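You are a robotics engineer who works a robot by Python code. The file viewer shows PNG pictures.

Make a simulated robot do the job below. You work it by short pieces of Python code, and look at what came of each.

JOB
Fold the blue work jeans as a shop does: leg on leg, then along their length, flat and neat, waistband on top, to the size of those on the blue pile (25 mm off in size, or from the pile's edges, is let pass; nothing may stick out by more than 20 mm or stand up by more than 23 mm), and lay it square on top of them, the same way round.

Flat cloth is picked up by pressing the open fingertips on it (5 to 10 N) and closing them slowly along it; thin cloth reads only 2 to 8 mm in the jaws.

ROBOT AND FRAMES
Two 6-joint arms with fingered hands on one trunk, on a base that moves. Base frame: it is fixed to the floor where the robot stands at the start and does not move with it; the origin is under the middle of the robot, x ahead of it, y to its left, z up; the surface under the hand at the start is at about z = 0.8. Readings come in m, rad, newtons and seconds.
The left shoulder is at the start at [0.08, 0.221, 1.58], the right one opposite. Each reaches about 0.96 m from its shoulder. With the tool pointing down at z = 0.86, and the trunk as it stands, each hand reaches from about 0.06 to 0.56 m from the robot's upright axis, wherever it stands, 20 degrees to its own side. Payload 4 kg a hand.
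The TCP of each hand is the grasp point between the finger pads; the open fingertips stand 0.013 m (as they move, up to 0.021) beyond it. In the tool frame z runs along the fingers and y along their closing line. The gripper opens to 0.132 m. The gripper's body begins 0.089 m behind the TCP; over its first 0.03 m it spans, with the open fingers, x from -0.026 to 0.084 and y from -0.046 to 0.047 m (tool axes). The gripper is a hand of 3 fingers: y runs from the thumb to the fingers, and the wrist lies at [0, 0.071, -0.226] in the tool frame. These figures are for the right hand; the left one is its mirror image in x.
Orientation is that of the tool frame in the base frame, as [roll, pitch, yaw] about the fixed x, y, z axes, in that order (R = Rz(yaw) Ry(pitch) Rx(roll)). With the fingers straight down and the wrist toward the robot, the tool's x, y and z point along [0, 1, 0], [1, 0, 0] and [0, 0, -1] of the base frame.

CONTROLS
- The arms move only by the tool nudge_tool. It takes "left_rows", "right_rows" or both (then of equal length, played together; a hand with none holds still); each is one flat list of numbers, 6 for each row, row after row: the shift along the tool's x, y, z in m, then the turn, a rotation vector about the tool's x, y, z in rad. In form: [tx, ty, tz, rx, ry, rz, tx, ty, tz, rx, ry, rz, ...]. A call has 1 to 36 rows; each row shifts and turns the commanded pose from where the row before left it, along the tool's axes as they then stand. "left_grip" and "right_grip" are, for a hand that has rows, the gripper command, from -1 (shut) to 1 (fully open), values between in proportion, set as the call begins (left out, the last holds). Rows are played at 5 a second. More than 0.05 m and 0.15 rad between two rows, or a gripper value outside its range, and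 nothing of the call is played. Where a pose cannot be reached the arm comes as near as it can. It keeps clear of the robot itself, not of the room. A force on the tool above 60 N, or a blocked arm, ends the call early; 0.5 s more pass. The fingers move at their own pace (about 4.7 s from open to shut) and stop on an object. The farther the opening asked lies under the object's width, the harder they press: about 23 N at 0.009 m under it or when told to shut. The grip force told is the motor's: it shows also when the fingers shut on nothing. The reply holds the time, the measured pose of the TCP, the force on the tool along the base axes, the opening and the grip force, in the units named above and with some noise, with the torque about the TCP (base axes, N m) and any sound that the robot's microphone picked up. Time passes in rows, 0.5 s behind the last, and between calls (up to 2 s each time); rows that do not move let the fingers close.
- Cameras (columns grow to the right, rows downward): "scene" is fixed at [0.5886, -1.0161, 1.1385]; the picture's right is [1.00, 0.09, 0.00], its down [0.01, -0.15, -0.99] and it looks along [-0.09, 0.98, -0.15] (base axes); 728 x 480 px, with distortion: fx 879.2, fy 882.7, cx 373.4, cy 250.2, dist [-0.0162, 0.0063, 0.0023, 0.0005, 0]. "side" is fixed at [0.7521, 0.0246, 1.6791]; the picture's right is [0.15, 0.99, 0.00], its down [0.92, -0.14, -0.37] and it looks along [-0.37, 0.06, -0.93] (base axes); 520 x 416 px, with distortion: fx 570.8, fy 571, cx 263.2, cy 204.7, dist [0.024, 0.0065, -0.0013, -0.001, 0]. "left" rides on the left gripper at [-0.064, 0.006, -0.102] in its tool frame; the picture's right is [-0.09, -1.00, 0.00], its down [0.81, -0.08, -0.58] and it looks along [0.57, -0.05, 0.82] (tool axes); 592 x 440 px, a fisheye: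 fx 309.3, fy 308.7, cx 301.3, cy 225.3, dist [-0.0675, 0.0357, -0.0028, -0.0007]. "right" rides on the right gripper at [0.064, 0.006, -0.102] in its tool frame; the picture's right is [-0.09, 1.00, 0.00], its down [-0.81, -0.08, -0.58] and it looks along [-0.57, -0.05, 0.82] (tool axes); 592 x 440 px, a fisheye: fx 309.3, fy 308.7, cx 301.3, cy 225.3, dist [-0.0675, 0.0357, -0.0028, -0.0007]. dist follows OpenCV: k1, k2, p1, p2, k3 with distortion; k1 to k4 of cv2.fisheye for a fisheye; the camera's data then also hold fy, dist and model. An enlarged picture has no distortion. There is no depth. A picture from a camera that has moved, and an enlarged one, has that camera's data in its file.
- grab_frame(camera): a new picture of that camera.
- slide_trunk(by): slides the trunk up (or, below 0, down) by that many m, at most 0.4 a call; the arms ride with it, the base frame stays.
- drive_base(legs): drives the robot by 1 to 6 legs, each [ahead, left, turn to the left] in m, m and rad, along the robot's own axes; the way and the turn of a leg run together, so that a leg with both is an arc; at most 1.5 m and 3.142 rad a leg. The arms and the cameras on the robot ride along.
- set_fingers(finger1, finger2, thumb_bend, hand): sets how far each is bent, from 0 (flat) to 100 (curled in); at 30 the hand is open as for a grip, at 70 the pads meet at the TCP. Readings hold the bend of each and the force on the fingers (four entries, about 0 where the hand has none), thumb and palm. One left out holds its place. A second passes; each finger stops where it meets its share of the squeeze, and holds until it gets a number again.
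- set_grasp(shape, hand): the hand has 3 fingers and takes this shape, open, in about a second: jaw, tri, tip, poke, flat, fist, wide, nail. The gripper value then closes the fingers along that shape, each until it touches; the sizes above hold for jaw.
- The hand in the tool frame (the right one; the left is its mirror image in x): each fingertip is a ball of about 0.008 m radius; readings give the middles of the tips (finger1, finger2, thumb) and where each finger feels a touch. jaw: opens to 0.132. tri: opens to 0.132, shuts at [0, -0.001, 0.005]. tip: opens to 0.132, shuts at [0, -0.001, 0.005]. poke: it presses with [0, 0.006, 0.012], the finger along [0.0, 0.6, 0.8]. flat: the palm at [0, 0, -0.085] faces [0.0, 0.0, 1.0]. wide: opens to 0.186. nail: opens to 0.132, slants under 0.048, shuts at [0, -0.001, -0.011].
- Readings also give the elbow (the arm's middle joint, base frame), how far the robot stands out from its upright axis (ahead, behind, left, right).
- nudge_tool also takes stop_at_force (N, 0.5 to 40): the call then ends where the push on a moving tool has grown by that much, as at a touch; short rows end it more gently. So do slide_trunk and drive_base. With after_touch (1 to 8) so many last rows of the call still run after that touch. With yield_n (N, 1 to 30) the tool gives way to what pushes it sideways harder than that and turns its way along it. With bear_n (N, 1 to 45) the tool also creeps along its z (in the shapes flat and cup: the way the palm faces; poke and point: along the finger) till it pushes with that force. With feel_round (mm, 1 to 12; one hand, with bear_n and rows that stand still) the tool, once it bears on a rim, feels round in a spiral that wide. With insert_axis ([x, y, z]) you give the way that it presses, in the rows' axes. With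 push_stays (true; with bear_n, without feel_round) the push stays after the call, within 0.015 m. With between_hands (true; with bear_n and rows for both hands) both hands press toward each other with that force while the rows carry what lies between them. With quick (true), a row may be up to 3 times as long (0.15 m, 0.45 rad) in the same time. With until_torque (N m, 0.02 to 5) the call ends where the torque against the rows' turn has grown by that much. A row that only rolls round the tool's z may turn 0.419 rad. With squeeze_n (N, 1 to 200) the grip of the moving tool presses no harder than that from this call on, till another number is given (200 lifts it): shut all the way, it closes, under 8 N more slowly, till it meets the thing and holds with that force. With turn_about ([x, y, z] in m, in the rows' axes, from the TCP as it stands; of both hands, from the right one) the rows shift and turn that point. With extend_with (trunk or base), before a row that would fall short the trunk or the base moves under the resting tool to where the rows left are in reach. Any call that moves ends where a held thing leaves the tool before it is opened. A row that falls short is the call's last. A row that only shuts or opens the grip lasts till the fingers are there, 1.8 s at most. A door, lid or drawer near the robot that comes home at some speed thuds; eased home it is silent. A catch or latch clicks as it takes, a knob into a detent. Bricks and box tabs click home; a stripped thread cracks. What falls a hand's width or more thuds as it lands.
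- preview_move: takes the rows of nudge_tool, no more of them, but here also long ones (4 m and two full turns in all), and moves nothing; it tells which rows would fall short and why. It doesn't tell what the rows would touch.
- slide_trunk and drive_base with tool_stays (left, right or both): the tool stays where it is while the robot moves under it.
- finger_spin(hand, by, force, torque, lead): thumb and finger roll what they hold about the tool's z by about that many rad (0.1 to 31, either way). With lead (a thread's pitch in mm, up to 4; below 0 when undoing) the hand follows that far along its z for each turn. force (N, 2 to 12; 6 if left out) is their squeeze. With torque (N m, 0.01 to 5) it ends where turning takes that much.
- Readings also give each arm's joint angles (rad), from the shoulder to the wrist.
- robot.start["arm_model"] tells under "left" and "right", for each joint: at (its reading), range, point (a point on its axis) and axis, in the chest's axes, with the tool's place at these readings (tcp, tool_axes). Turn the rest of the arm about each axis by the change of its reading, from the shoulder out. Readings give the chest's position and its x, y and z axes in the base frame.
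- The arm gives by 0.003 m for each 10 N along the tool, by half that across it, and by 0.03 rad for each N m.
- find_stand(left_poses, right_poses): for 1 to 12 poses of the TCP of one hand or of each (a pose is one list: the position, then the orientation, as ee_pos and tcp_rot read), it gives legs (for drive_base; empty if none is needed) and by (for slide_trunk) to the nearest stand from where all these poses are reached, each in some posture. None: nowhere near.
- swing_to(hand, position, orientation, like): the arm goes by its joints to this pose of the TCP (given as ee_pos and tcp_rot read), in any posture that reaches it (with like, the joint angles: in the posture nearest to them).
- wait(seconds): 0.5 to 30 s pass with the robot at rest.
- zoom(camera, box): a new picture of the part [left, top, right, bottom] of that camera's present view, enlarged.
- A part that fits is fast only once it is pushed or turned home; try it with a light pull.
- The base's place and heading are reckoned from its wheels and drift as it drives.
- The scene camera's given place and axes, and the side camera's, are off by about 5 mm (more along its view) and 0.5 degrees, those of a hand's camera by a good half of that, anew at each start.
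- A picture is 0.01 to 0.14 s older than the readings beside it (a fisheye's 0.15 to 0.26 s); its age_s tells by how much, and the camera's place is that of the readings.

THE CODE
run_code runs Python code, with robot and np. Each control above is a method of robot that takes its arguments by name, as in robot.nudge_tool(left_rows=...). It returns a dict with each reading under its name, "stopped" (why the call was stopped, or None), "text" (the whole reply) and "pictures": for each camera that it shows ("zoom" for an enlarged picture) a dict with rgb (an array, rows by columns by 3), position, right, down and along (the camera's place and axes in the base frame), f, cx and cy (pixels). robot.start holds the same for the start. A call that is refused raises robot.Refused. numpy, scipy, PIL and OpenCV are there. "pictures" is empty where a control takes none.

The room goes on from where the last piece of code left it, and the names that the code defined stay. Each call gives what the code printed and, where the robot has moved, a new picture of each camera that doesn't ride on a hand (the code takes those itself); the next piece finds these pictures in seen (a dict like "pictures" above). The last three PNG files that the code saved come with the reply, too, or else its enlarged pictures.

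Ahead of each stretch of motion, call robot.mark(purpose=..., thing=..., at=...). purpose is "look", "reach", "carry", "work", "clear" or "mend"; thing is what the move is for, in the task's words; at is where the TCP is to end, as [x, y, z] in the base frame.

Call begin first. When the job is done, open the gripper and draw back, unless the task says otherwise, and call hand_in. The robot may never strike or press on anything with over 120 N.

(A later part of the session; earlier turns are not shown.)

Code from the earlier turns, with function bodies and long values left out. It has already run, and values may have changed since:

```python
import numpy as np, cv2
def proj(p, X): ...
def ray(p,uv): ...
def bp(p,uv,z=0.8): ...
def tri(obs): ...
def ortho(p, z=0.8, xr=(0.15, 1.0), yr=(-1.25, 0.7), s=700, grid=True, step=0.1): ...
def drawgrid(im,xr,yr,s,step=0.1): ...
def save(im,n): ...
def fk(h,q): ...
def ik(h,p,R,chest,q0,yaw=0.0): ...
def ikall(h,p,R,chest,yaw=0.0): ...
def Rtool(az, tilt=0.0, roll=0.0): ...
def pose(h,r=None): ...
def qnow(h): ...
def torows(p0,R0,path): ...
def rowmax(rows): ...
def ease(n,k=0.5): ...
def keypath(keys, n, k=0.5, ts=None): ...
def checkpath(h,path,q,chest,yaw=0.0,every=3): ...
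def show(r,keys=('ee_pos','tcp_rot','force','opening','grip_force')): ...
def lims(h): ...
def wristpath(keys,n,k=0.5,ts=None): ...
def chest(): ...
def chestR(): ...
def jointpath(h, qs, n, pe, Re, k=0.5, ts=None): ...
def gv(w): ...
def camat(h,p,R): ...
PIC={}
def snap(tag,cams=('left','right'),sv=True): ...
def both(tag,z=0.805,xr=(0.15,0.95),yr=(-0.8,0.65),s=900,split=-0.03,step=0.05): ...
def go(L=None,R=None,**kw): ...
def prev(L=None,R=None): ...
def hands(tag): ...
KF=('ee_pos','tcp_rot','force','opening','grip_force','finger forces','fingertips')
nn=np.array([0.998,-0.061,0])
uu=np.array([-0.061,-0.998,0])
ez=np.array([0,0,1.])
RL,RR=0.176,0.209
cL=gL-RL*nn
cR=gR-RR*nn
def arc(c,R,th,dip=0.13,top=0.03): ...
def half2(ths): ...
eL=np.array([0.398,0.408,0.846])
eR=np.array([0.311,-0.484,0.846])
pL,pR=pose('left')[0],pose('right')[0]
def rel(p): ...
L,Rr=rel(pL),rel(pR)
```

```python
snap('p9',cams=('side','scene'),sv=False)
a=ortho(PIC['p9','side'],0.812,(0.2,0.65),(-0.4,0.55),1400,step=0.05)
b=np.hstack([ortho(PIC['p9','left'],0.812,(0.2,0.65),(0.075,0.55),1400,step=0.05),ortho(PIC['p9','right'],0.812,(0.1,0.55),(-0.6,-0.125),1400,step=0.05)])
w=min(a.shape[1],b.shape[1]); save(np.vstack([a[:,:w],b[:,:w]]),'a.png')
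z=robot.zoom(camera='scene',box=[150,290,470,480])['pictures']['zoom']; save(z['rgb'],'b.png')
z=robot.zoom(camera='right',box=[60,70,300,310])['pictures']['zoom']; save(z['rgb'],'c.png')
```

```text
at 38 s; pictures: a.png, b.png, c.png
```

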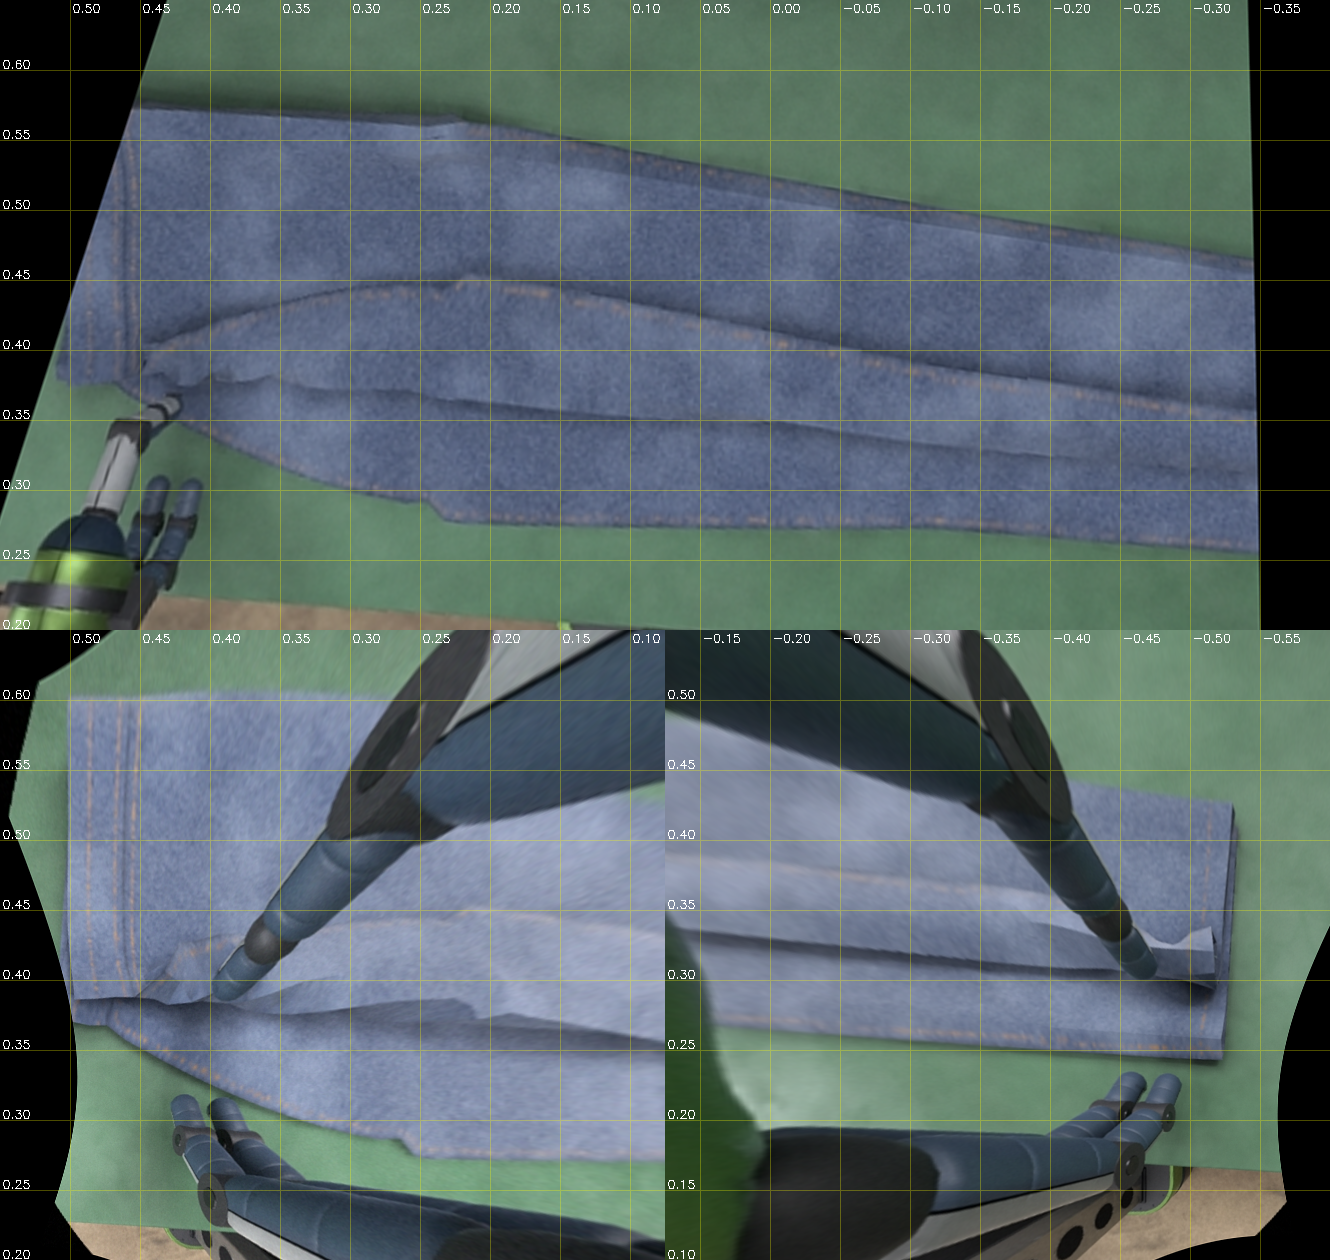

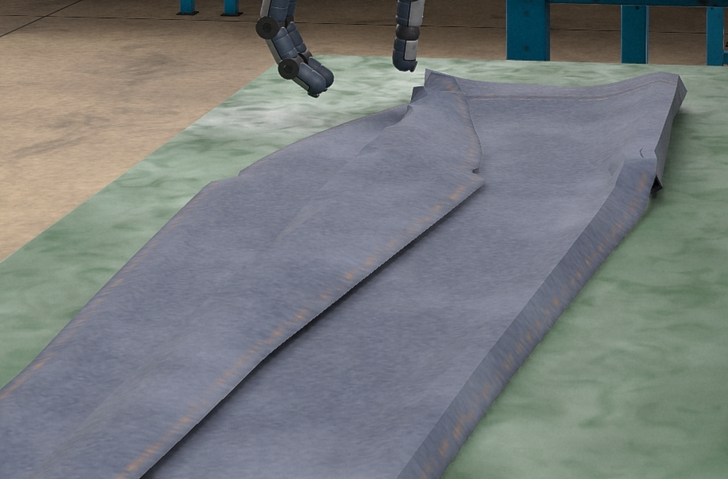

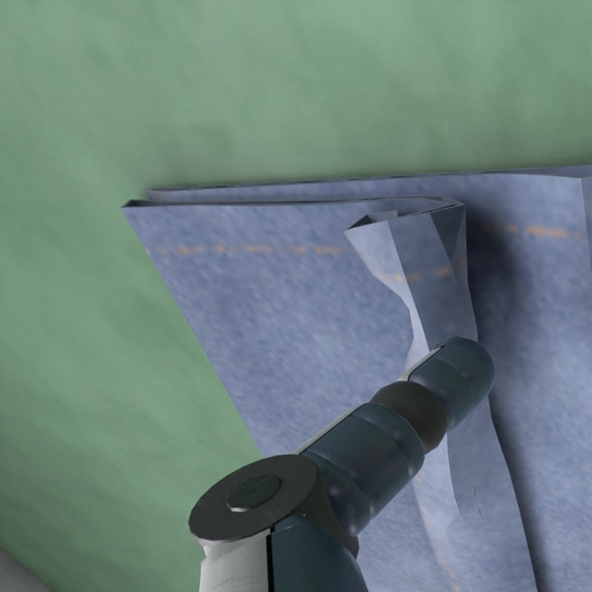

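```python
def thumb(w): return np.array([0,-(w/2+0.009),0.0045])
def tippath(keys,tip,n,k=0.5,ts=None):
    return [(p-R@tip,R) for p,R in keypath(keys,n,k,ts)]
T=thumb(0.10)
for cz in (1.30,1.42,1.5):
    c=np.array([0.001,0,cz]); print(cz)
    checkpath('left',tippath([[0.475,0.19,0.8145,176.3,22,0],[0.28,0.2,0.82,176.3,22,0],[0.29,0.0,0.82,176.3,22,0]],T,6,0),qnow('left'),c,every=2)
    checkpath('right',tippath([[0.385,-0.3,0.8145,176.3,22,0],[0.26,-0.29,0.82,176.3,22,0],[0.26,-0.52,0.82,176.3,22,0]],T,6,0),qnow('right'),c,every=2)
```

```text
1.3
  l 0 [0.327 0.201 0.843] [ 0.034 -0.214  2.347  0.075 -1.819  3.002] err 0.036 elb [0.034 0.219 0.926] wr [0.342 0.229 1.077]
  l 2 [0.227 0.203 0.846] [ 0.072 -0.52   2.566  0.09  -1.736  3.002] err 0.028 elb [-0.077  0.209  0.956] wr [0.243 0.233 1.079]
  l 4 [0.23  0.1   0.846] [ 0.014 -0.581  2.559  0.227 -1.624  3.002] err 0.111 elb [-0.098  0.218  0.965] wr [0.231 0.223 1.067]
  l 5 [0.237 0.003 0.846] [-0.076 -0.593  2.497  0.351 -1.484  3.002] err 0.185 elb [-0.102  0.234  0.968] wr [0.233 0.208 1.045]
left worst err 0.1853 margin 0.00 maxstep 0.96
  r 0 [ 0.253 -0.288  0.844] [ 0.334 -0.389  2.49   0.083 -1.8    2.903] err 0.000 elb [-0.025 -0.186  0.939] wr [ 0.271 -0.289  1.08 ]
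  r 2 [ 0.207 -0.301  0.846] [ 0.495 -0.506  2.566  0.13  -1.775  2.756] err 0.000 elb [-0.055 -0.151  0.954] wr [ 0.226 -0.303  1.082]
  r 4 [ 0.207 -0.423  0.846] [ 0.934 -0.248  2.393  0.251 -1.93   2.387] err 0.000 elb [ 0.043 -0.177  0.927] wr [ 0.226 -0.424  1.082]
  r 5 [ 0.207 -0.517  0.846] [ 1.101 -0.031  2.186  0.29  -1.977  2.244] err 0.000 elb [ 0.088 -0.245  0.924] wr [ 0.226 -0.518  1.082]
right worst err 0.0035 margin 0.00 maxstep 1.06
1.42
  l 0 [0.327 0.201 0.843] [ 0.028 -0.304  2.059  0.086 -1.443  3.002] err 0.029 elb [0.    0.218 1.051] wr [0.343 0.228 1.078]
  l 2 [0.227 0.203 0.846] [ 0.048 -0.588  2.249  0.085 -1.351  3.002] err 0.023 elb [-0.1    0.212  1.087] wr [0.244 0.228 1.081]
  l 4 [0.23  0.1   0.846] [-0.045 -0.59   2.22   0.229 -1.292  3.002] err 0.100 elb [-0.101  0.228  1.087] wr [0.243 0.213 1.071]
  l 5 [0.237 0.003 0.846] [-0.17  -0.532  2.128  0.357 -1.21   3.002] err 0.168 elb [-0.079  0.247  1.077] wr [0.259 0.189 1.049]
left worst err 0.1684 margin 0.00 maxstep 0.96
  r 0 [ 0.253 -0.288  0.844] [ 0.335 -0.473  2.183  0.082 -1.411  2.87 ] err 0.000 elb [-0.053 -0.176  1.069] wr [ 0.271 -0.289  1.08 ]
  r 2 [ 0.207 -0.301  0.846] [ 0.496 -0.58   2.248  0.13  -1.386  2.704] err 0.000 elb [-0.077 -0.139  1.085] wr [ 0.226 -0.302  1.082]
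  r 4 [ 0.207 -0.423  0.846] [ 0.935 -0.344  2.103  0.235 -1.556  2.292] err 0.000 elb [ 0.022 -0.148  1.054] wr [ 0.226 -0.424  1.082]
  r 5 [ 0.207 -0.517  0.846] [ 1.103 -0.127  1.918  0.266 -1.628  2.14 ] err 0.000 elb [ 0.072 -0.213  1.044] wr [ 0.226 -0.518  1.082]
right worst err 0.0000 margin 0.13 maxstep 1.06
1.5
  l 0 [0.327 0.201 0.843] [ 0.019 -0.294  1.819  0.089 -1.214  3.002] err 0.025 elb [0.004 0.219 1.13 ] wr [0.344 0.226 1.078]
  l 2 [0.227 0.203 0.846] [ 0.033 -0.558  2.     0.086 -1.132  3.002] err 0.021 elb [-0.09   0.215  1.162] wr [0.244 0.226 1.081]
  l 4 [0.23  0.1   0.846] [-0.084 -0.54   1.96   0.238 -1.088  3.002] err 0.094 elb [-0.083  0.234  1.159] wr [0.248 0.206 1.071]
  l 5 [0.237 0.003 0.846] [-0.23  -0.454  1.845  0.376 -1.019  3.002] err 0.158 elb [-0.051  0.25   1.146] wr [0.271 0.175 1.049]
left worst err 0.1576 margin 0.00 maxstep 0.97
  r 0 [ 0.253 -0.288  0.844] [ 0.336 -0.455  1.939  0.088 -1.185  2.85 ] err 0.000 elb [-0.047 -0.178  1.146] wr [ 0.271 -0.289  1.08 ]
  r 2 [ 0.207 -0.301  0.846] [ 0.497 -0.553  2.     0.139 -1.167  2.672] err 0.000 elb [-0.069 -0.143  1.161] wr [ 0.226 -0.302  1.082]
  r 4 [ 0.207 -0.423  0.846] [ 0.936 -0.336  1.864  0.242 -1.331  2.235] err 0.000 elb [ 0.024 -0.151  1.134] wr [ 0.226 -0.424  1.082]
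  r 5 [ 0.207 -0.517  0.846] [ 1.104 -0.126  1.684  0.27  -1.403  2.078] err 0.000 elb [ 0.072 -0.213  1.124] wr [ 0.226 -0.518  1.082]
right worst err 0.0000 margin 0.15 maxstep 1.06
at 38 s; pictures: none, as the robot has not moved
```

```python
robot.mark(purpose='mend',thing='blue work jeans, turned-back strip of the top leg',at=[0.40,-0.16,0.84])
r=show(robot.slide_trunk(by=0.13))
def tipnow(h,tip): p,R=pose(h); return p+R@tip
AL,AR=135,218
tl,tr=tipnow('left',T),tipnow('right',T)
L=tippath([[*tl,176.3,-15,0],[0.445,0.15,0.89,AL+5,17,0],[0.457,0.09,0.8145,AL,22,0]],T,20,0.8,ts=[0,1.7,2.7])
Rr=tippath([[*tr,176.3,-15,0],[0.395,-0.20,0.89,AR-5,17,0],[0.408,-0.14,0.8145,AR,22,0]],T,20,0.8,ts=[0,1.7,2.7])
q1=checkpath('left',L,qnow('left'),chest(),every=5);q2=checkpath('right',Rr,qnow('right'),chest(),every=5)
checkpath('left',tippath([[0.457,0.09,0.8145,AL,22,0],[0.295,0.10,0.82,AL,22,0],[0.33,0.38,0.82,AL,22,0]],T,8,0),q1,chest(),every=2)
checkpath('right',tippath([[0.408,-0.14,0.8145,AR,22,0],[0.29,-0.135,0.82,AR,22,0],[0.265,-0.52,0.82,AR,22,0]],T,8,0),q2,chest(),every=2)
ok=prev(L,Rr)
```

```text
t 39.7 stopped: None
  left {'ee_pos': [0.3403, 0.4133, 0.9747], 'tcp_rot': [-2.876, 0.0, -1.634], 'force': [-0.2, -0.1, 0.0], 'opening': 0.0506, 'grip_force': 0.0}
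  right {'ee_pos': [0.2527, -0.4836, 0.9742], 'tcp_rot': [-2.88, -0.002, -1.639], 'force': [1.4, -0.4, 0.7], 'opening': 0.0509, 'grip_force': 0.0}
  chest [0.0009, -0.0002, 1.43] base [0.001, -0.0006, 0.0]
  l 0 [0.342 0.406 0.974] [ 0.94  -0.319  2.335  0.768 -1.45   2.251] err 0.000 elb [0.028 0.154 1.062] wr [0.219 0.417 1.176]
  l 5 [0.364 0.314 0.961] [ 0.489 -0.281  2.337  0.505 -1.562  2.409] err 0.000 elb [0.017 0.188 1.059] wr [0.299 0.339 1.186]
  l 10 [0.399 0.199 0.92 ] [-0.054 -0.13   2.111  0.243 -1.63   2.58 ] err 0.000 elb [0.065 0.221 1.054] wr [0.393 0.203 1.157]
  l 15 [0.416 0.139 0.866] [-0.256 -0.041  1.856  0.16  -1.534  2.641] err 0.000 elb [0.098 0.214 1.054] wr [0.428 0.128 1.102]
  l 19 [0.42  0.127 0.841] [-0.289 -0.025  1.765  0.15  -1.467  2.651] err 0.000 elb [0.104 0.212 1.055] wr [0.433 0.114 1.076]
left worst err 0.0000 margin 0.21 maxstep 0.13
  r 0 [ 0.255 -0.476  0.974] [ 1.346 -0.285  2.308  0.893 -1.639  2.087] err 0.000 elb [ 0.061 -0.154  1.06 ] wr [ 0.133 -0.47   1.176]
  r 5 [ 0.294 -0.37   0.96 ] [ 0.835 -0.369  2.402  0.598 -1.645  2.23 ] err 0.000 elb [ 0.009 -0.148  1.067] wr [ 0.226 -0.387  1.186]
  r 10 [ 0.344 -0.244  0.92 ] [ 0.098 -0.28   2.244  0.252 -1.62   2.549] err 0.000 elb [ 0.009 -0.215  1.059] wr [ 0.338 -0.247  1.157]
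  r 15 [ 0.364 -0.184  0.866] [-0.158 -0.198  2.011  0.153 -1.528  2.663] err 0.000 elb [ 0.04  -0.227  1.055] wr [ 0.377 -0.174  1.102]
  r 19 [ 0.366 -0.173  0.841] [-0.196 -0.187  1.928  0.141 -1.463  2.679] err 0.000 elb [ 0.044 -0.228  1.055] wr [ 0.381 -0.161  1.076]
right worst err 0.0000 margin 0.16 maxstep 0.17
  l 0 [0.342 0.129 0.843] [-0.359 -0.221  1.966  0.13  -1.461  2.72 ] err 0.000 elb [0.034 0.236 1.056] wr [0.355 0.115 1.079]
  l 2 [0.258 0.138 0.846] [-0.456 -0.445  2.142  0.103 -1.403  2.811] err 0.000 elb [-0.038  0.276  1.075] wr [0.271 0.125 1.082]
  l 4 [0.26  0.2   0.846] [-0.17  -0.493  2.171  0.182 -1.425  2.523] err 0.000 elb [-0.066  0.245  1.082] wr [0.273 0.187 1.082]
  l 6 [0.276 0.333 0.846] [ 0.438 -0.394  2.108  0.294 -1.607  1.945] err 0.000 elb [-0.022  0.174  1.069] wr [0.289 0.32  1.082]
  l 7 [0.293 0.417 0.846] [ 0.674 -0.231  1.983  0.313 -1.712  1.733] err 0.000 elb [0.038 0.19  1.057] wr [0.306 0.404 1.082]
left worst err 0.0000 margin 0.19 maxstep 0.31
  r 0 [ 0.287 -0.168  0.845] [-0.28  -0.394  2.104  0.118 -1.422  2.758] err 0.000 elb [-0.029 -0.252  1.069] wr [ 0.302 -0.156  1.08 ]
  r 2 [ 0.239 -0.183  0.846] [-0.276 -0.536  2.196  0.12  -1.373  2.748] err 0.000 elb [-0.077 -0.265  1.088] wr [ 0.254 -0.171  1.082]
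  r 4 [ 0.229 -0.278  0.846] [ 0.26  -0.571  2.214  0.249 -1.457  2.213] err 0.000 elb [-0.089 -0.178  1.094] wr [ 0.243 -0.266  1.082]
  r 6 [ 0.224 -0.446  0.846] [ 0.919 -0.303  2.043  0.315 -1.737  1.613] err 0.000 elb [ 0.03  -0.161  1.061] wr [ 0.239 -0.434  1.082]
  r 7 [ 0.223 -0.553  0.846] [ 1.101 -0.06   1.822  0.314 -1.814  1.445] err 0.000 elb [ 0.083 -0.235  1.054] wr [ 0.238 -0.541  1.082]
right worst err 0.0000 margin 0.19 maxstep 0.37
L (20, np.float64(0.0269), np.float64(0.097))
R (20, np.float64(0.0307), np.float64(0.097))
every row is in reach
at 40 s; pictures: scene, side
```

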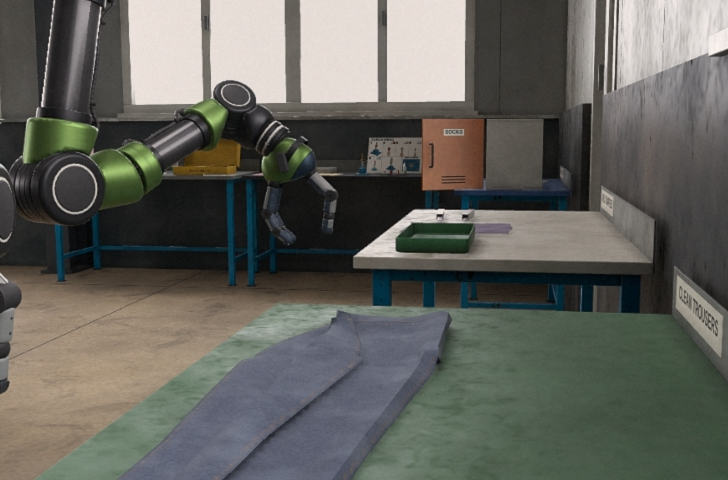

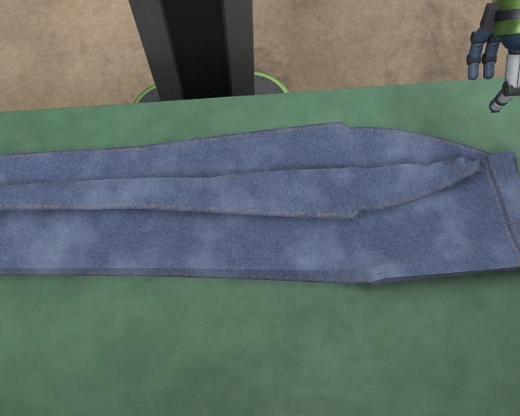

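```python
robot.mark(purpose='mend',thing='blue work jeans, turned-back strip of the top leg',at=list(Rr[-1][0]))
r=show(go(L,Rr,left_grip=gv(0.10),right_grip=gv(0.10)),keys=KF)
for h in ('left','right'): print(h,tipnow(h,np.array(r[h+'_fingertips'][2])))
hands('p10')
```

```text
t 44.2 stopped: None
  left {'ee_pos': [0.4196, 0.1279, 0.8414], 'tcp_rot': [2.759, -0.002, -2.352], 'force': [-0.5, 1.0, 0.3], 'opening': 0.1002, 'grip_force': 0.0, 'finger forces': [0.1, 0.0, 0.1, 0.1, 0.1, 0.1], 'fingertips': [[-0.0121, 0.0578, 0.0054], [0.0128, 0.058, 0.0056], [-0.0007, -0.0595, 0.0037]]}
  right {'ee_pos': [0.3649, -0.1725, 0.8411], 'tcp_rot': [2.761, -0.003, -0.91], 'force': [-0.4, 0.6, 0.7], 'opening': 0.1002, 'grip_force': 0.0, 'finger forces': [0.0, 0.0, 0.1, 0.1, 0.1, 0.1], 'fingertips': [[0.0127, 0.0581, 0.0052], [-0.0121, 0.0575, 0.0052], [0.0003, -0.0593, 0.0045]]}
  chest [0.0018, -0.0002, 1.43] base [0.001, -0.0006, 0.0]
left [0.458 0.09  0.816]
right [ 0.407 -0.14   0.815]
at 44 s; pictures: scene, side, p10.png
```

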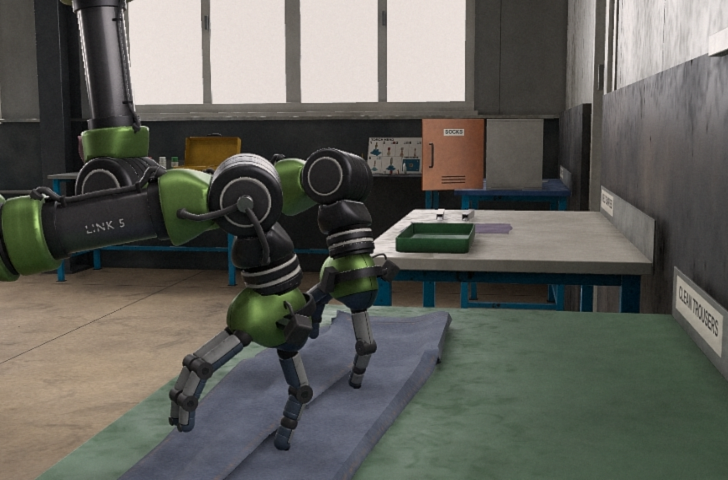

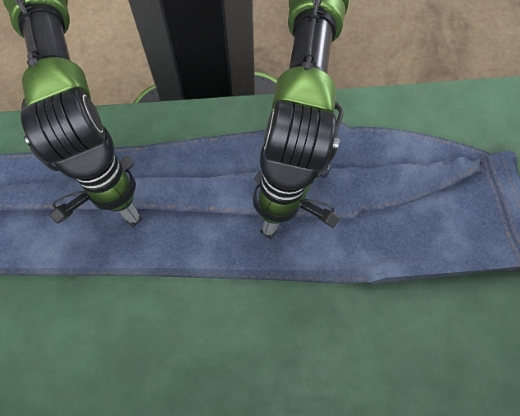

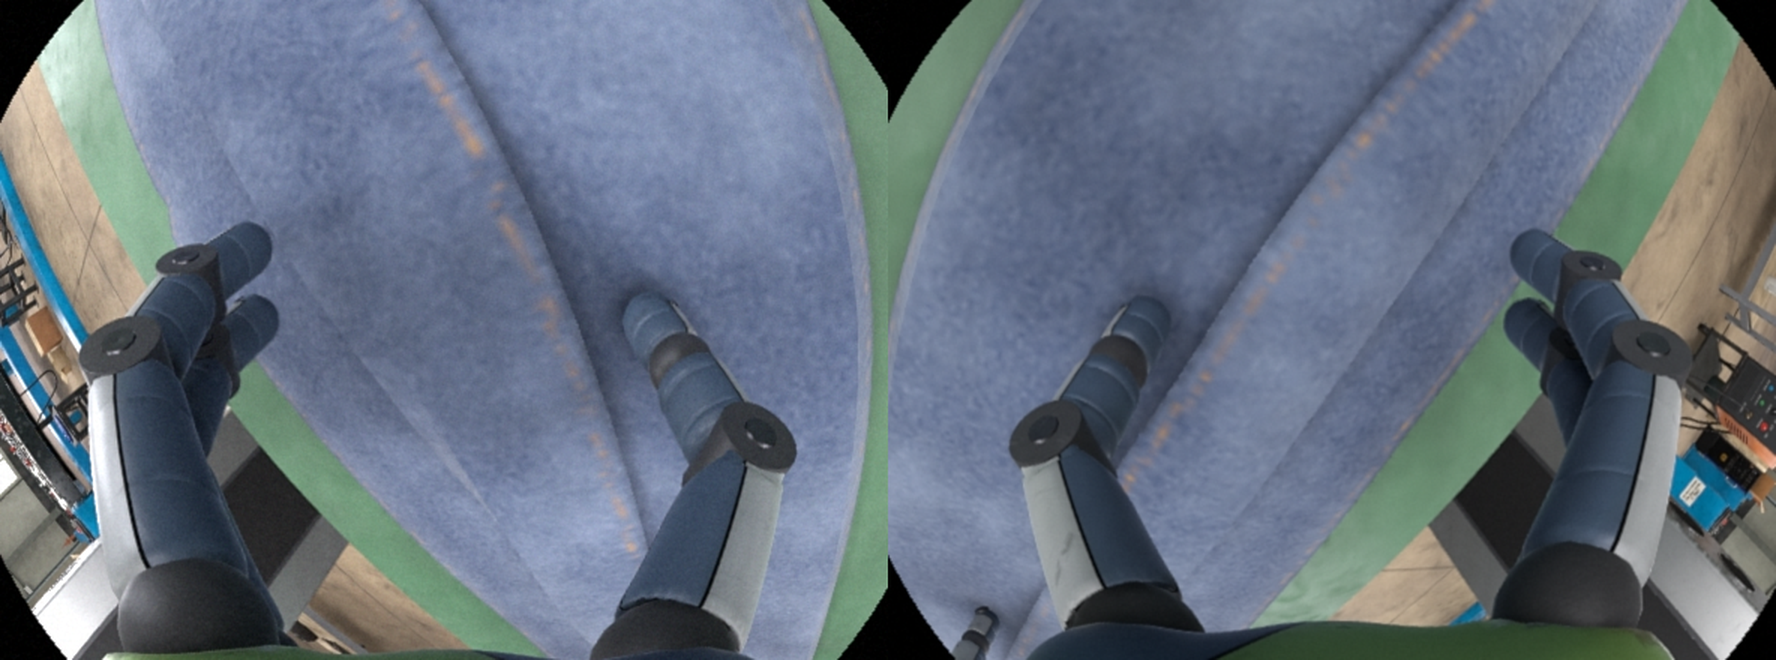

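```python
tl,tr=tipnow('left',T),tipnow('right',T)
L=tippath([[*tl,AL,22,0],[0.443,0.091,0.8135,AL,22,0],[0.395,0.094,0.8145,AL,22,0]],T,9,0.3)
Rr=tippath([[*tr,AR,22,0],[0.394,-0.139,0.8135,AR,22,0],[0.355,-0.137,0.8145,AR,22,0]],T,9,0.3)
robot.mark(purpose='mend',thing='blue work jeans, turned-back strip of the top leg',at=list(Rr[-1][0]))
r=show(go(L,Rr),keys=KF)
for h in ('left','right'): print(h,tipnow(h,np.array(r[h+'_fingertips'][2])))
hands('p11')
```

```text
t 46.6 stopped: None
  left {'ee_pos': [0.358, 0.132, 0.8407], 'tcp_rot': [2.761, 0.0, -2.36], 'force': [0.4, 0.3, 0.4], 'opening': 0.0998, 'grip_force': 0.0, 'finger forces': [0.0, 0.0, 0.0, 0.1, 0.0, 0.1], 'fingertips': [[-0.0121, 0.0578, 0.0054], [0.0128, 0.058, 0.0056], [-0.0007, -0.0595, 0.0037]]}
  right {'ee_pos': [0.3144, -0.1696, 0.841], 'tcp_rot': [2.758, 0.002, -0.903], 'force': [0.4, 1.4, 2.2], 'opening': 0.1005, 'grip_force': 0.0, 'finger forces': [0.1, 0.1, 0.0, 0.0, 0.0, 0.0], 'fingertips': [[0.0127, 0.0581, 0.0052], [-0.0121, 0.0575, 0.0052], [0.0003, -0.0593, 0.0045]]}
  chest [0.0015, -0.0001, 1.4299] base [0.001, -0.0006, 0.0]
left [0.396 0.094 0.815]
right [ 0.356 -0.137  0.815]
at 47 s; pictures: scene, side, p11.png
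```

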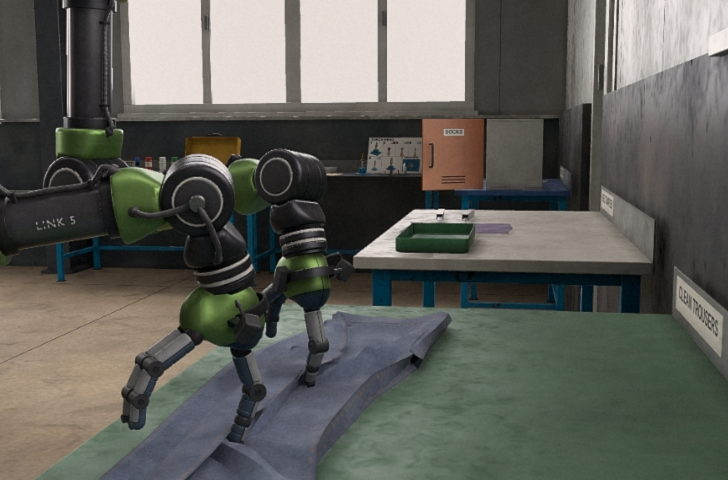

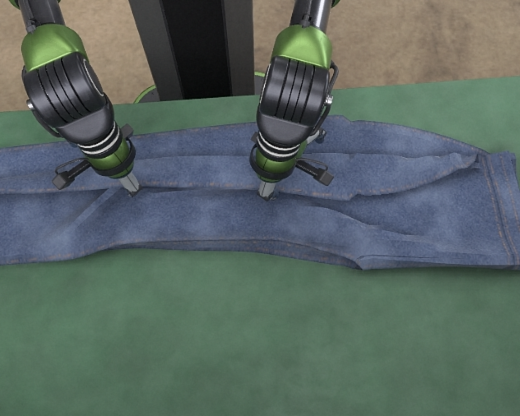

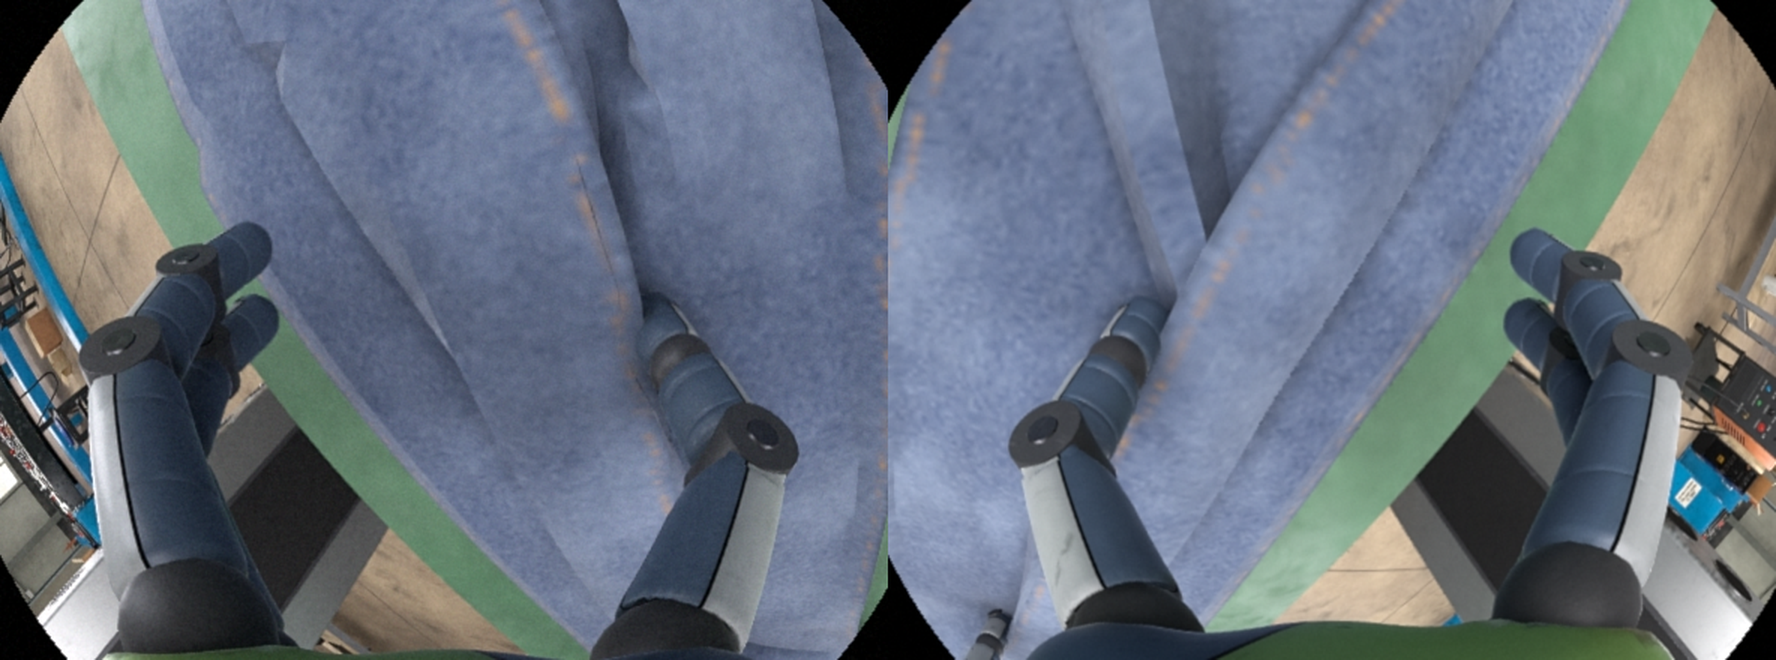

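```python
tl,tr=tipnow('left',T),tipnow('right',T)
L=tippath([[*tl,AL,22,0],[0.405,0.0935,0.813,AL,22,0],[0.458,0.09,0.813,AL,22,0]],T,10,0.3)
Rr=tippath([[*tr,AR,22,0],[0.364,-0.1375,0.813,AR,22,0],[0.408,-0.14,0.813,AR,22,0]],T,10,0.3)
robot.mark(purpose='mend',thing='blue work jeans, dragged legs',at=list(Rr[-1][0]))
r=show(go(L,Rr),keys=KF)
for h in ('left','right'): print(h,tipnow(h,np.array(r[h+'_fingertips'][2])))
hands('p12')
```

```text
t 49.3 stopped: None
  left {'ee_pos': [0.4199, 0.1274, 0.8396], 'tcp_rot': [2.756, 0.003, -2.361], 'force': [-3.1, 0.1, 1.3], 'opening': 0.0989, 'grip_force': 0.0, 'finger forces': [0.1, 0.0, 0.0, 0.1, 0.0, 0.0], 'fingertips': [[-0.0121, 0.0578, 0.0054], [0.0128, 0.058, 0.0056], [-0.0007, -0.0595, 0.0037]]}
  right {'ee_pos': [0.3649, -0.1719, 0.8399], 'tcp_rot': [2.759, 0.003, -0.907], 'force': [-2.2, 0.2, 3.9], 'opening': 0.0995, 'grip_force': 0.0, 'finger forces': [0.0, 0.0, 0.0, 0.1, 0.1, 0.0], 'fingertips': [[0.0127, 0.0581, 0.0052], [-0.0121, 0.0575, 0.0052], [0.0003, -0.0593, 0.0045]]}
  chest [0.0011, -0.0001, 1.4299] base [0.001, -0.0006, 0.0]
left [0.458 0.09  0.814]
right [ 0.407 -0.139  0.814]
at 49 s; pictures: scene, side, p12.png
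```

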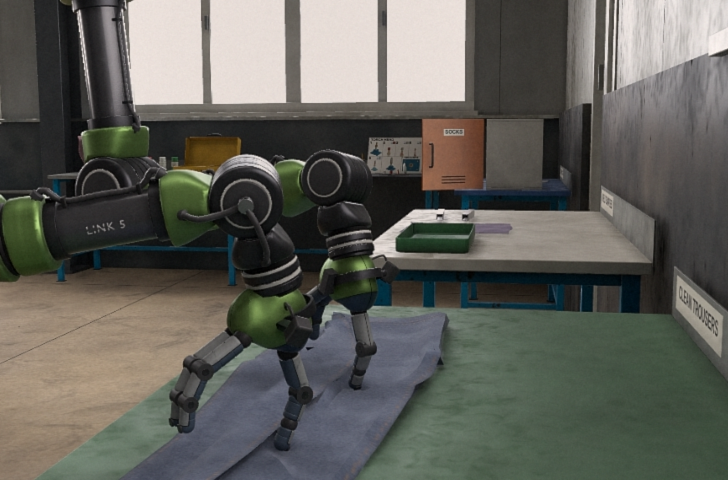

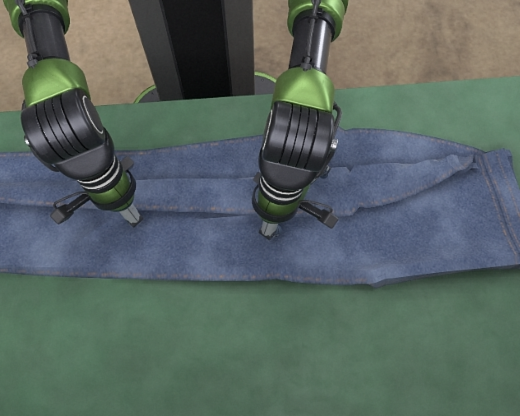

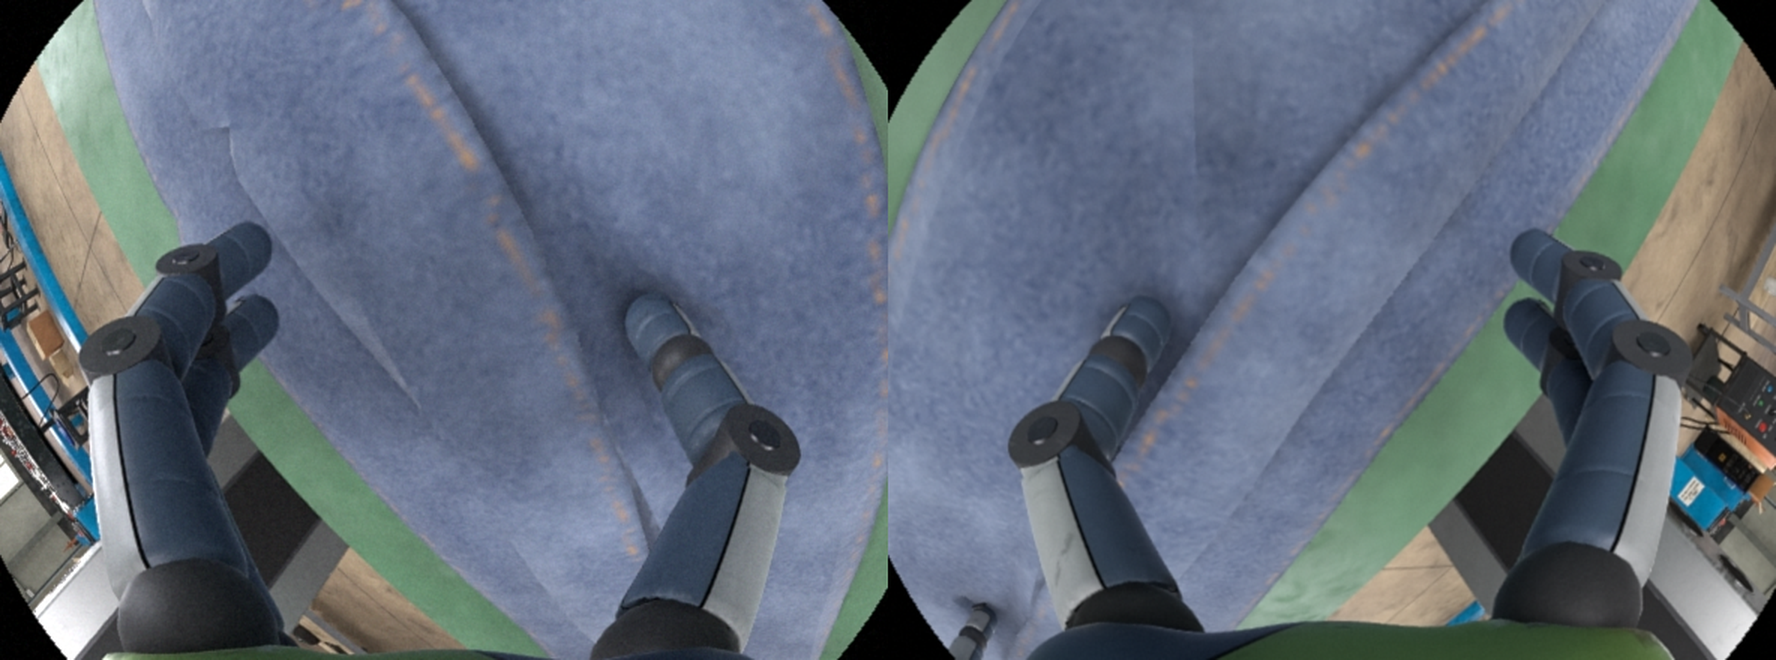

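```python
ims=[]
for key in [('p9','left'),('p10','left')]:
    ims.append(ortho(PIC[key],0.812,(0.33,0.50),(0.05,0.30),2600,step=0.01))
ims2=[]
for key in [('p9','right'),('p10','right')]:
    ims2.append(ortho(PIC[key],0.812,(0.28,0.45),(-0.36,-0.11),2600,step=0.01))
for key in [('p9','left'),('p10','left'),('p9','right'),('p10','right')]: print(key,PIC[key]['position'])
h=min(ims[0].shape[0],ims2[0].shape[0]); w=min(ims[0].shape[1],ims2[0].shape[1])
save(np.vstack([np.hstack([i[:h,:w] for i in ims]),np.hstack([i[:h,:w] for i in ims2])]),'a.png')
z=robot.zoom(camera='scene',box=[200,350,400,480])['pictures']['zoom']; save(z['rgb'],'b.png')
```

```text
('p9', 'left') [0.311 0.479 0.942]
('p10', 'left') [0.487 0.151 0.938]
('p9', 'right') [ 0.216 -0.545  0.941]
('p10', 'right') [ 0.43  -0.204  0.938]
at 49 s; pictures: a.png, b.png
```

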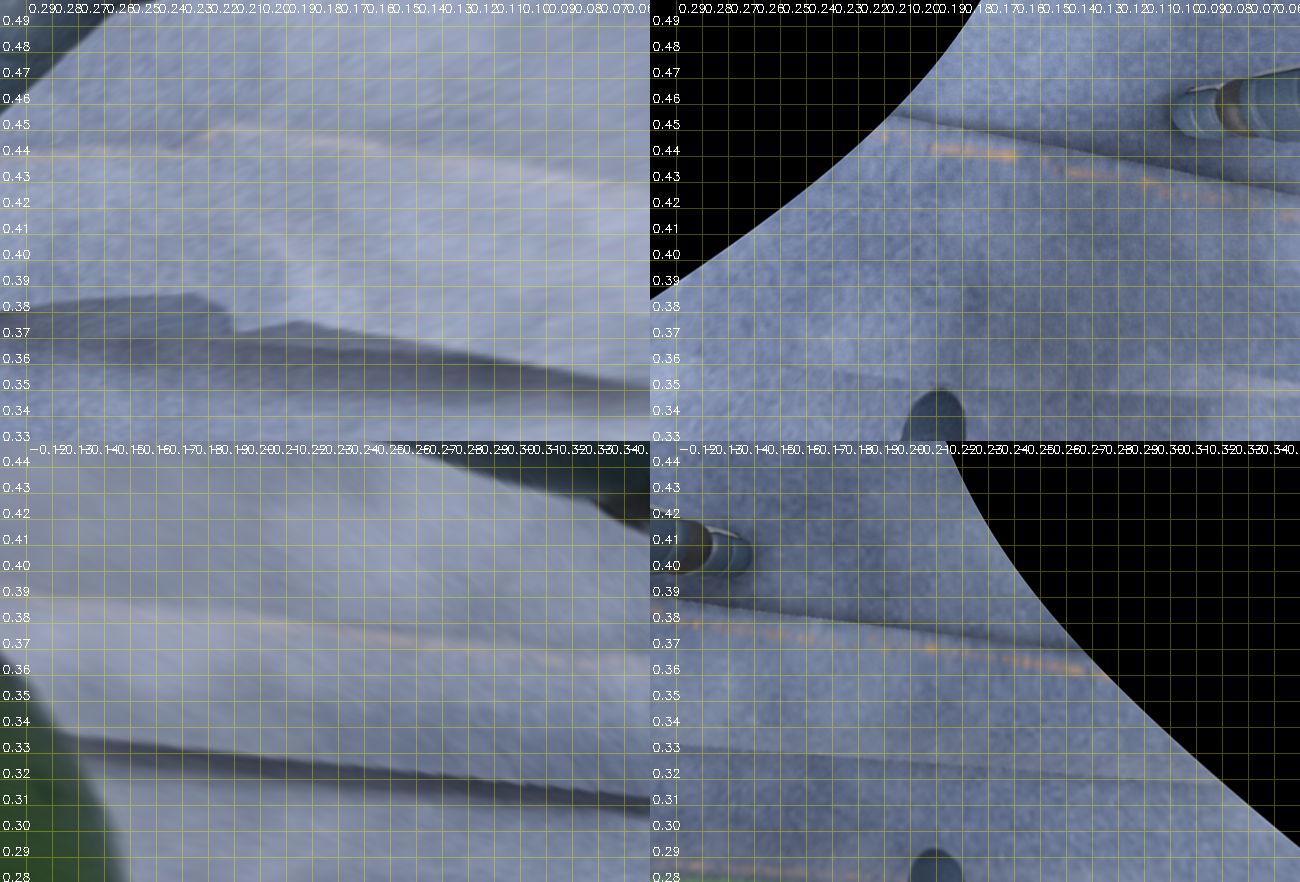

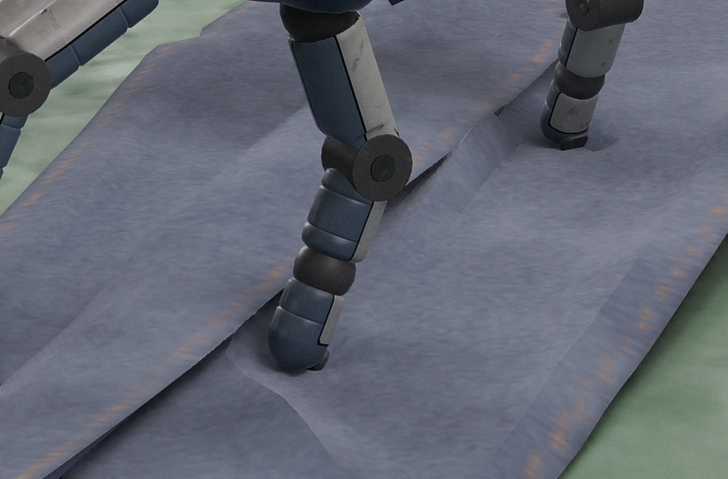

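```python
tl,tr=tipnow('left',T),tipnow('right',T)
L=tippath([[*tl,AL,22,0],[0.454,0.09,0.8215,AL,22,0],[0.44,0.091,0.821,AL,22,0],[0.405,0.093,0.821,AL,22,0]],T,10,0.2,ts=[0,1,1.7,3.5])
Rr=tippath([[*tr,AR,22,0],[0.404,-0.139,0.8215,AR,22,0],[0.392,-0.139,0.821,AR,22,0],[0.362,-0.137,0.821,AR,22,0]],T,10,0.2,ts=[0,1,1.7,3.5])
robot.mark(purpose='mend',thing='blue work jeans, turned-back strip of the top leg',at=list(Rr[-1][0]))
r=show(go(L,Rr),keys=('ee_pos','force'))
for h in ('left','right'): print(h,tipnow(h,np.array(r[h+'_fingertips'][2])))
hands('p13')
z=robot.zoom(camera='scene',box=[160,330,400,480])['pictures']['zoom']; save(z['rgb'],'b.png')
```

```text
t 51.9 stopped: None
  left {'ee_pos': [0.3682, 0.1306, 0.8471], 'force': [0.5, -0.2, -0.9]}
  right {'ee_pos': [0.3209, -0.1703, 0.8468], 'force': [-0.6, 0.4, -1.1]}
  chest [0.0016, -0.0002, 1.4299] base [0.001, -0.0006, 0.0]
left [0.407 0.092 0.821]
right [ 0.363 -0.137  0.82 ]
at 52 s; pictures: scene, side, p13.png, b.png
```

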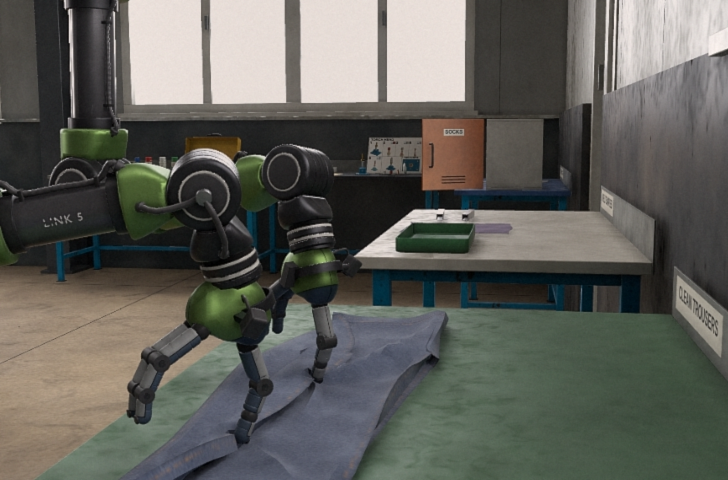

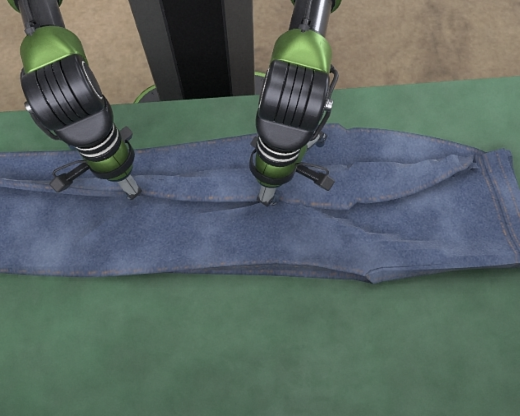

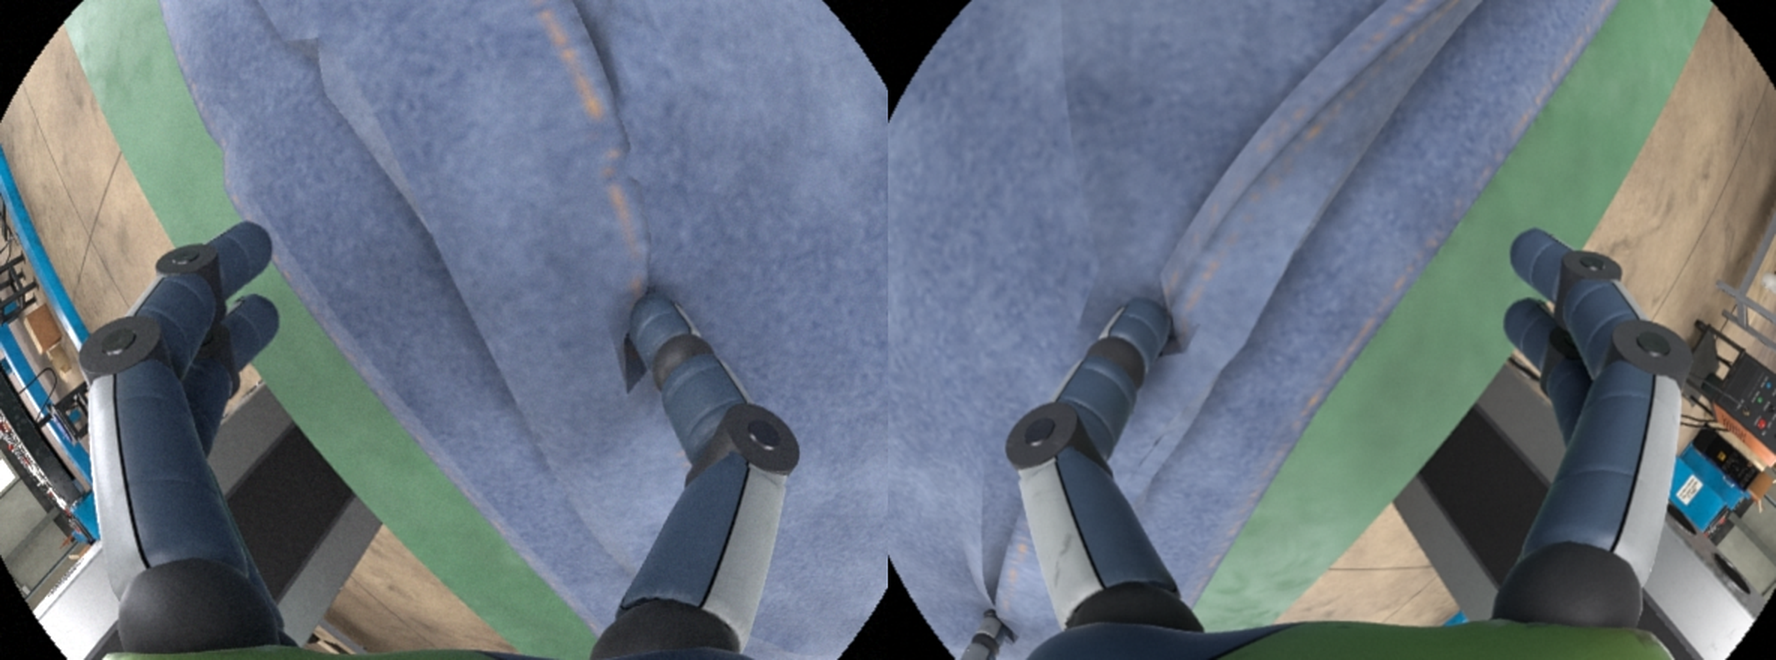

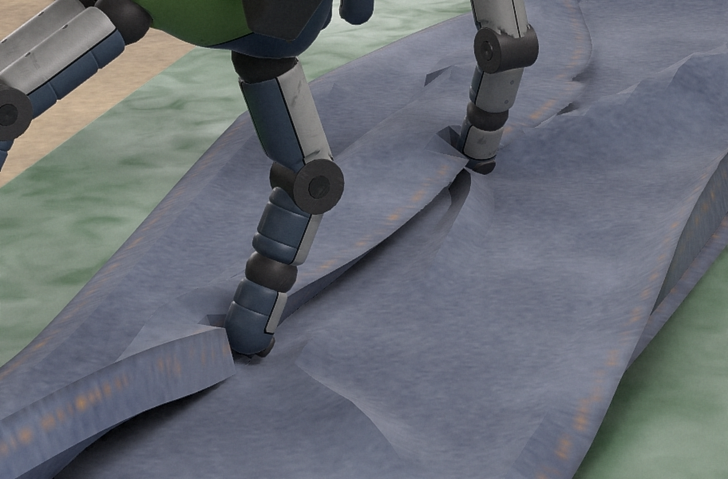

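```python
tl,tr=tipnow('left',T),tipnow('right',T)
L=tippath([[*tl,AL,22,0],[0.407,0.092,0.8165,AL,22,0],[0.432,0.091,0.816,AL,22,0],[0.432,0.091,0.8135,AL,22,0]],T,12,0.2,ts=[0,1,3,6])
Rr=tippath([[*tr,AR,22,0],[0.355,-0.137,0.8215,AR,22,0],[0.33,-0.136,0.8215,AR,22,0],[0.30,-0.135,0.820,AR,22,0]],T,12,0.2,ts=[0,2,4,6])
robot.mark(purpose='mend',thing='blue work jeans, turned-back strip of the top leg',at=list(Rr[-1][0]))
r=show(go(L,Rr),keys=('ee_pos','force'))
for h in ('left','right'): print(h,tipnow(h,np.array(r[h+'_fingertips'][2])))
hands('p14')
z=robot.zoom(camera='scene',box=[100,320,400,480])['pictures']['zoom']; save(z['rgb'],'b.png')
```

```text
t 54.9 stopped: None
  left {'ee_pos': [0.3944, 0.1275, 0.8402], 'force': [-1.9, 0.6, 1.5]}
  right {'ee_pos': [0.2576, -0.1681, 0.846], 'force': [-0.2, 0.8, 0.3]}
  chest [0.0008, -0.0003, 1.4299] base [0.001, -0.0006, 0.0]
left [0.432 0.09  0.814]
right [ 0.299 -0.136  0.819]
at 55 s; pictures: scene, side, p14.png, b.png
```

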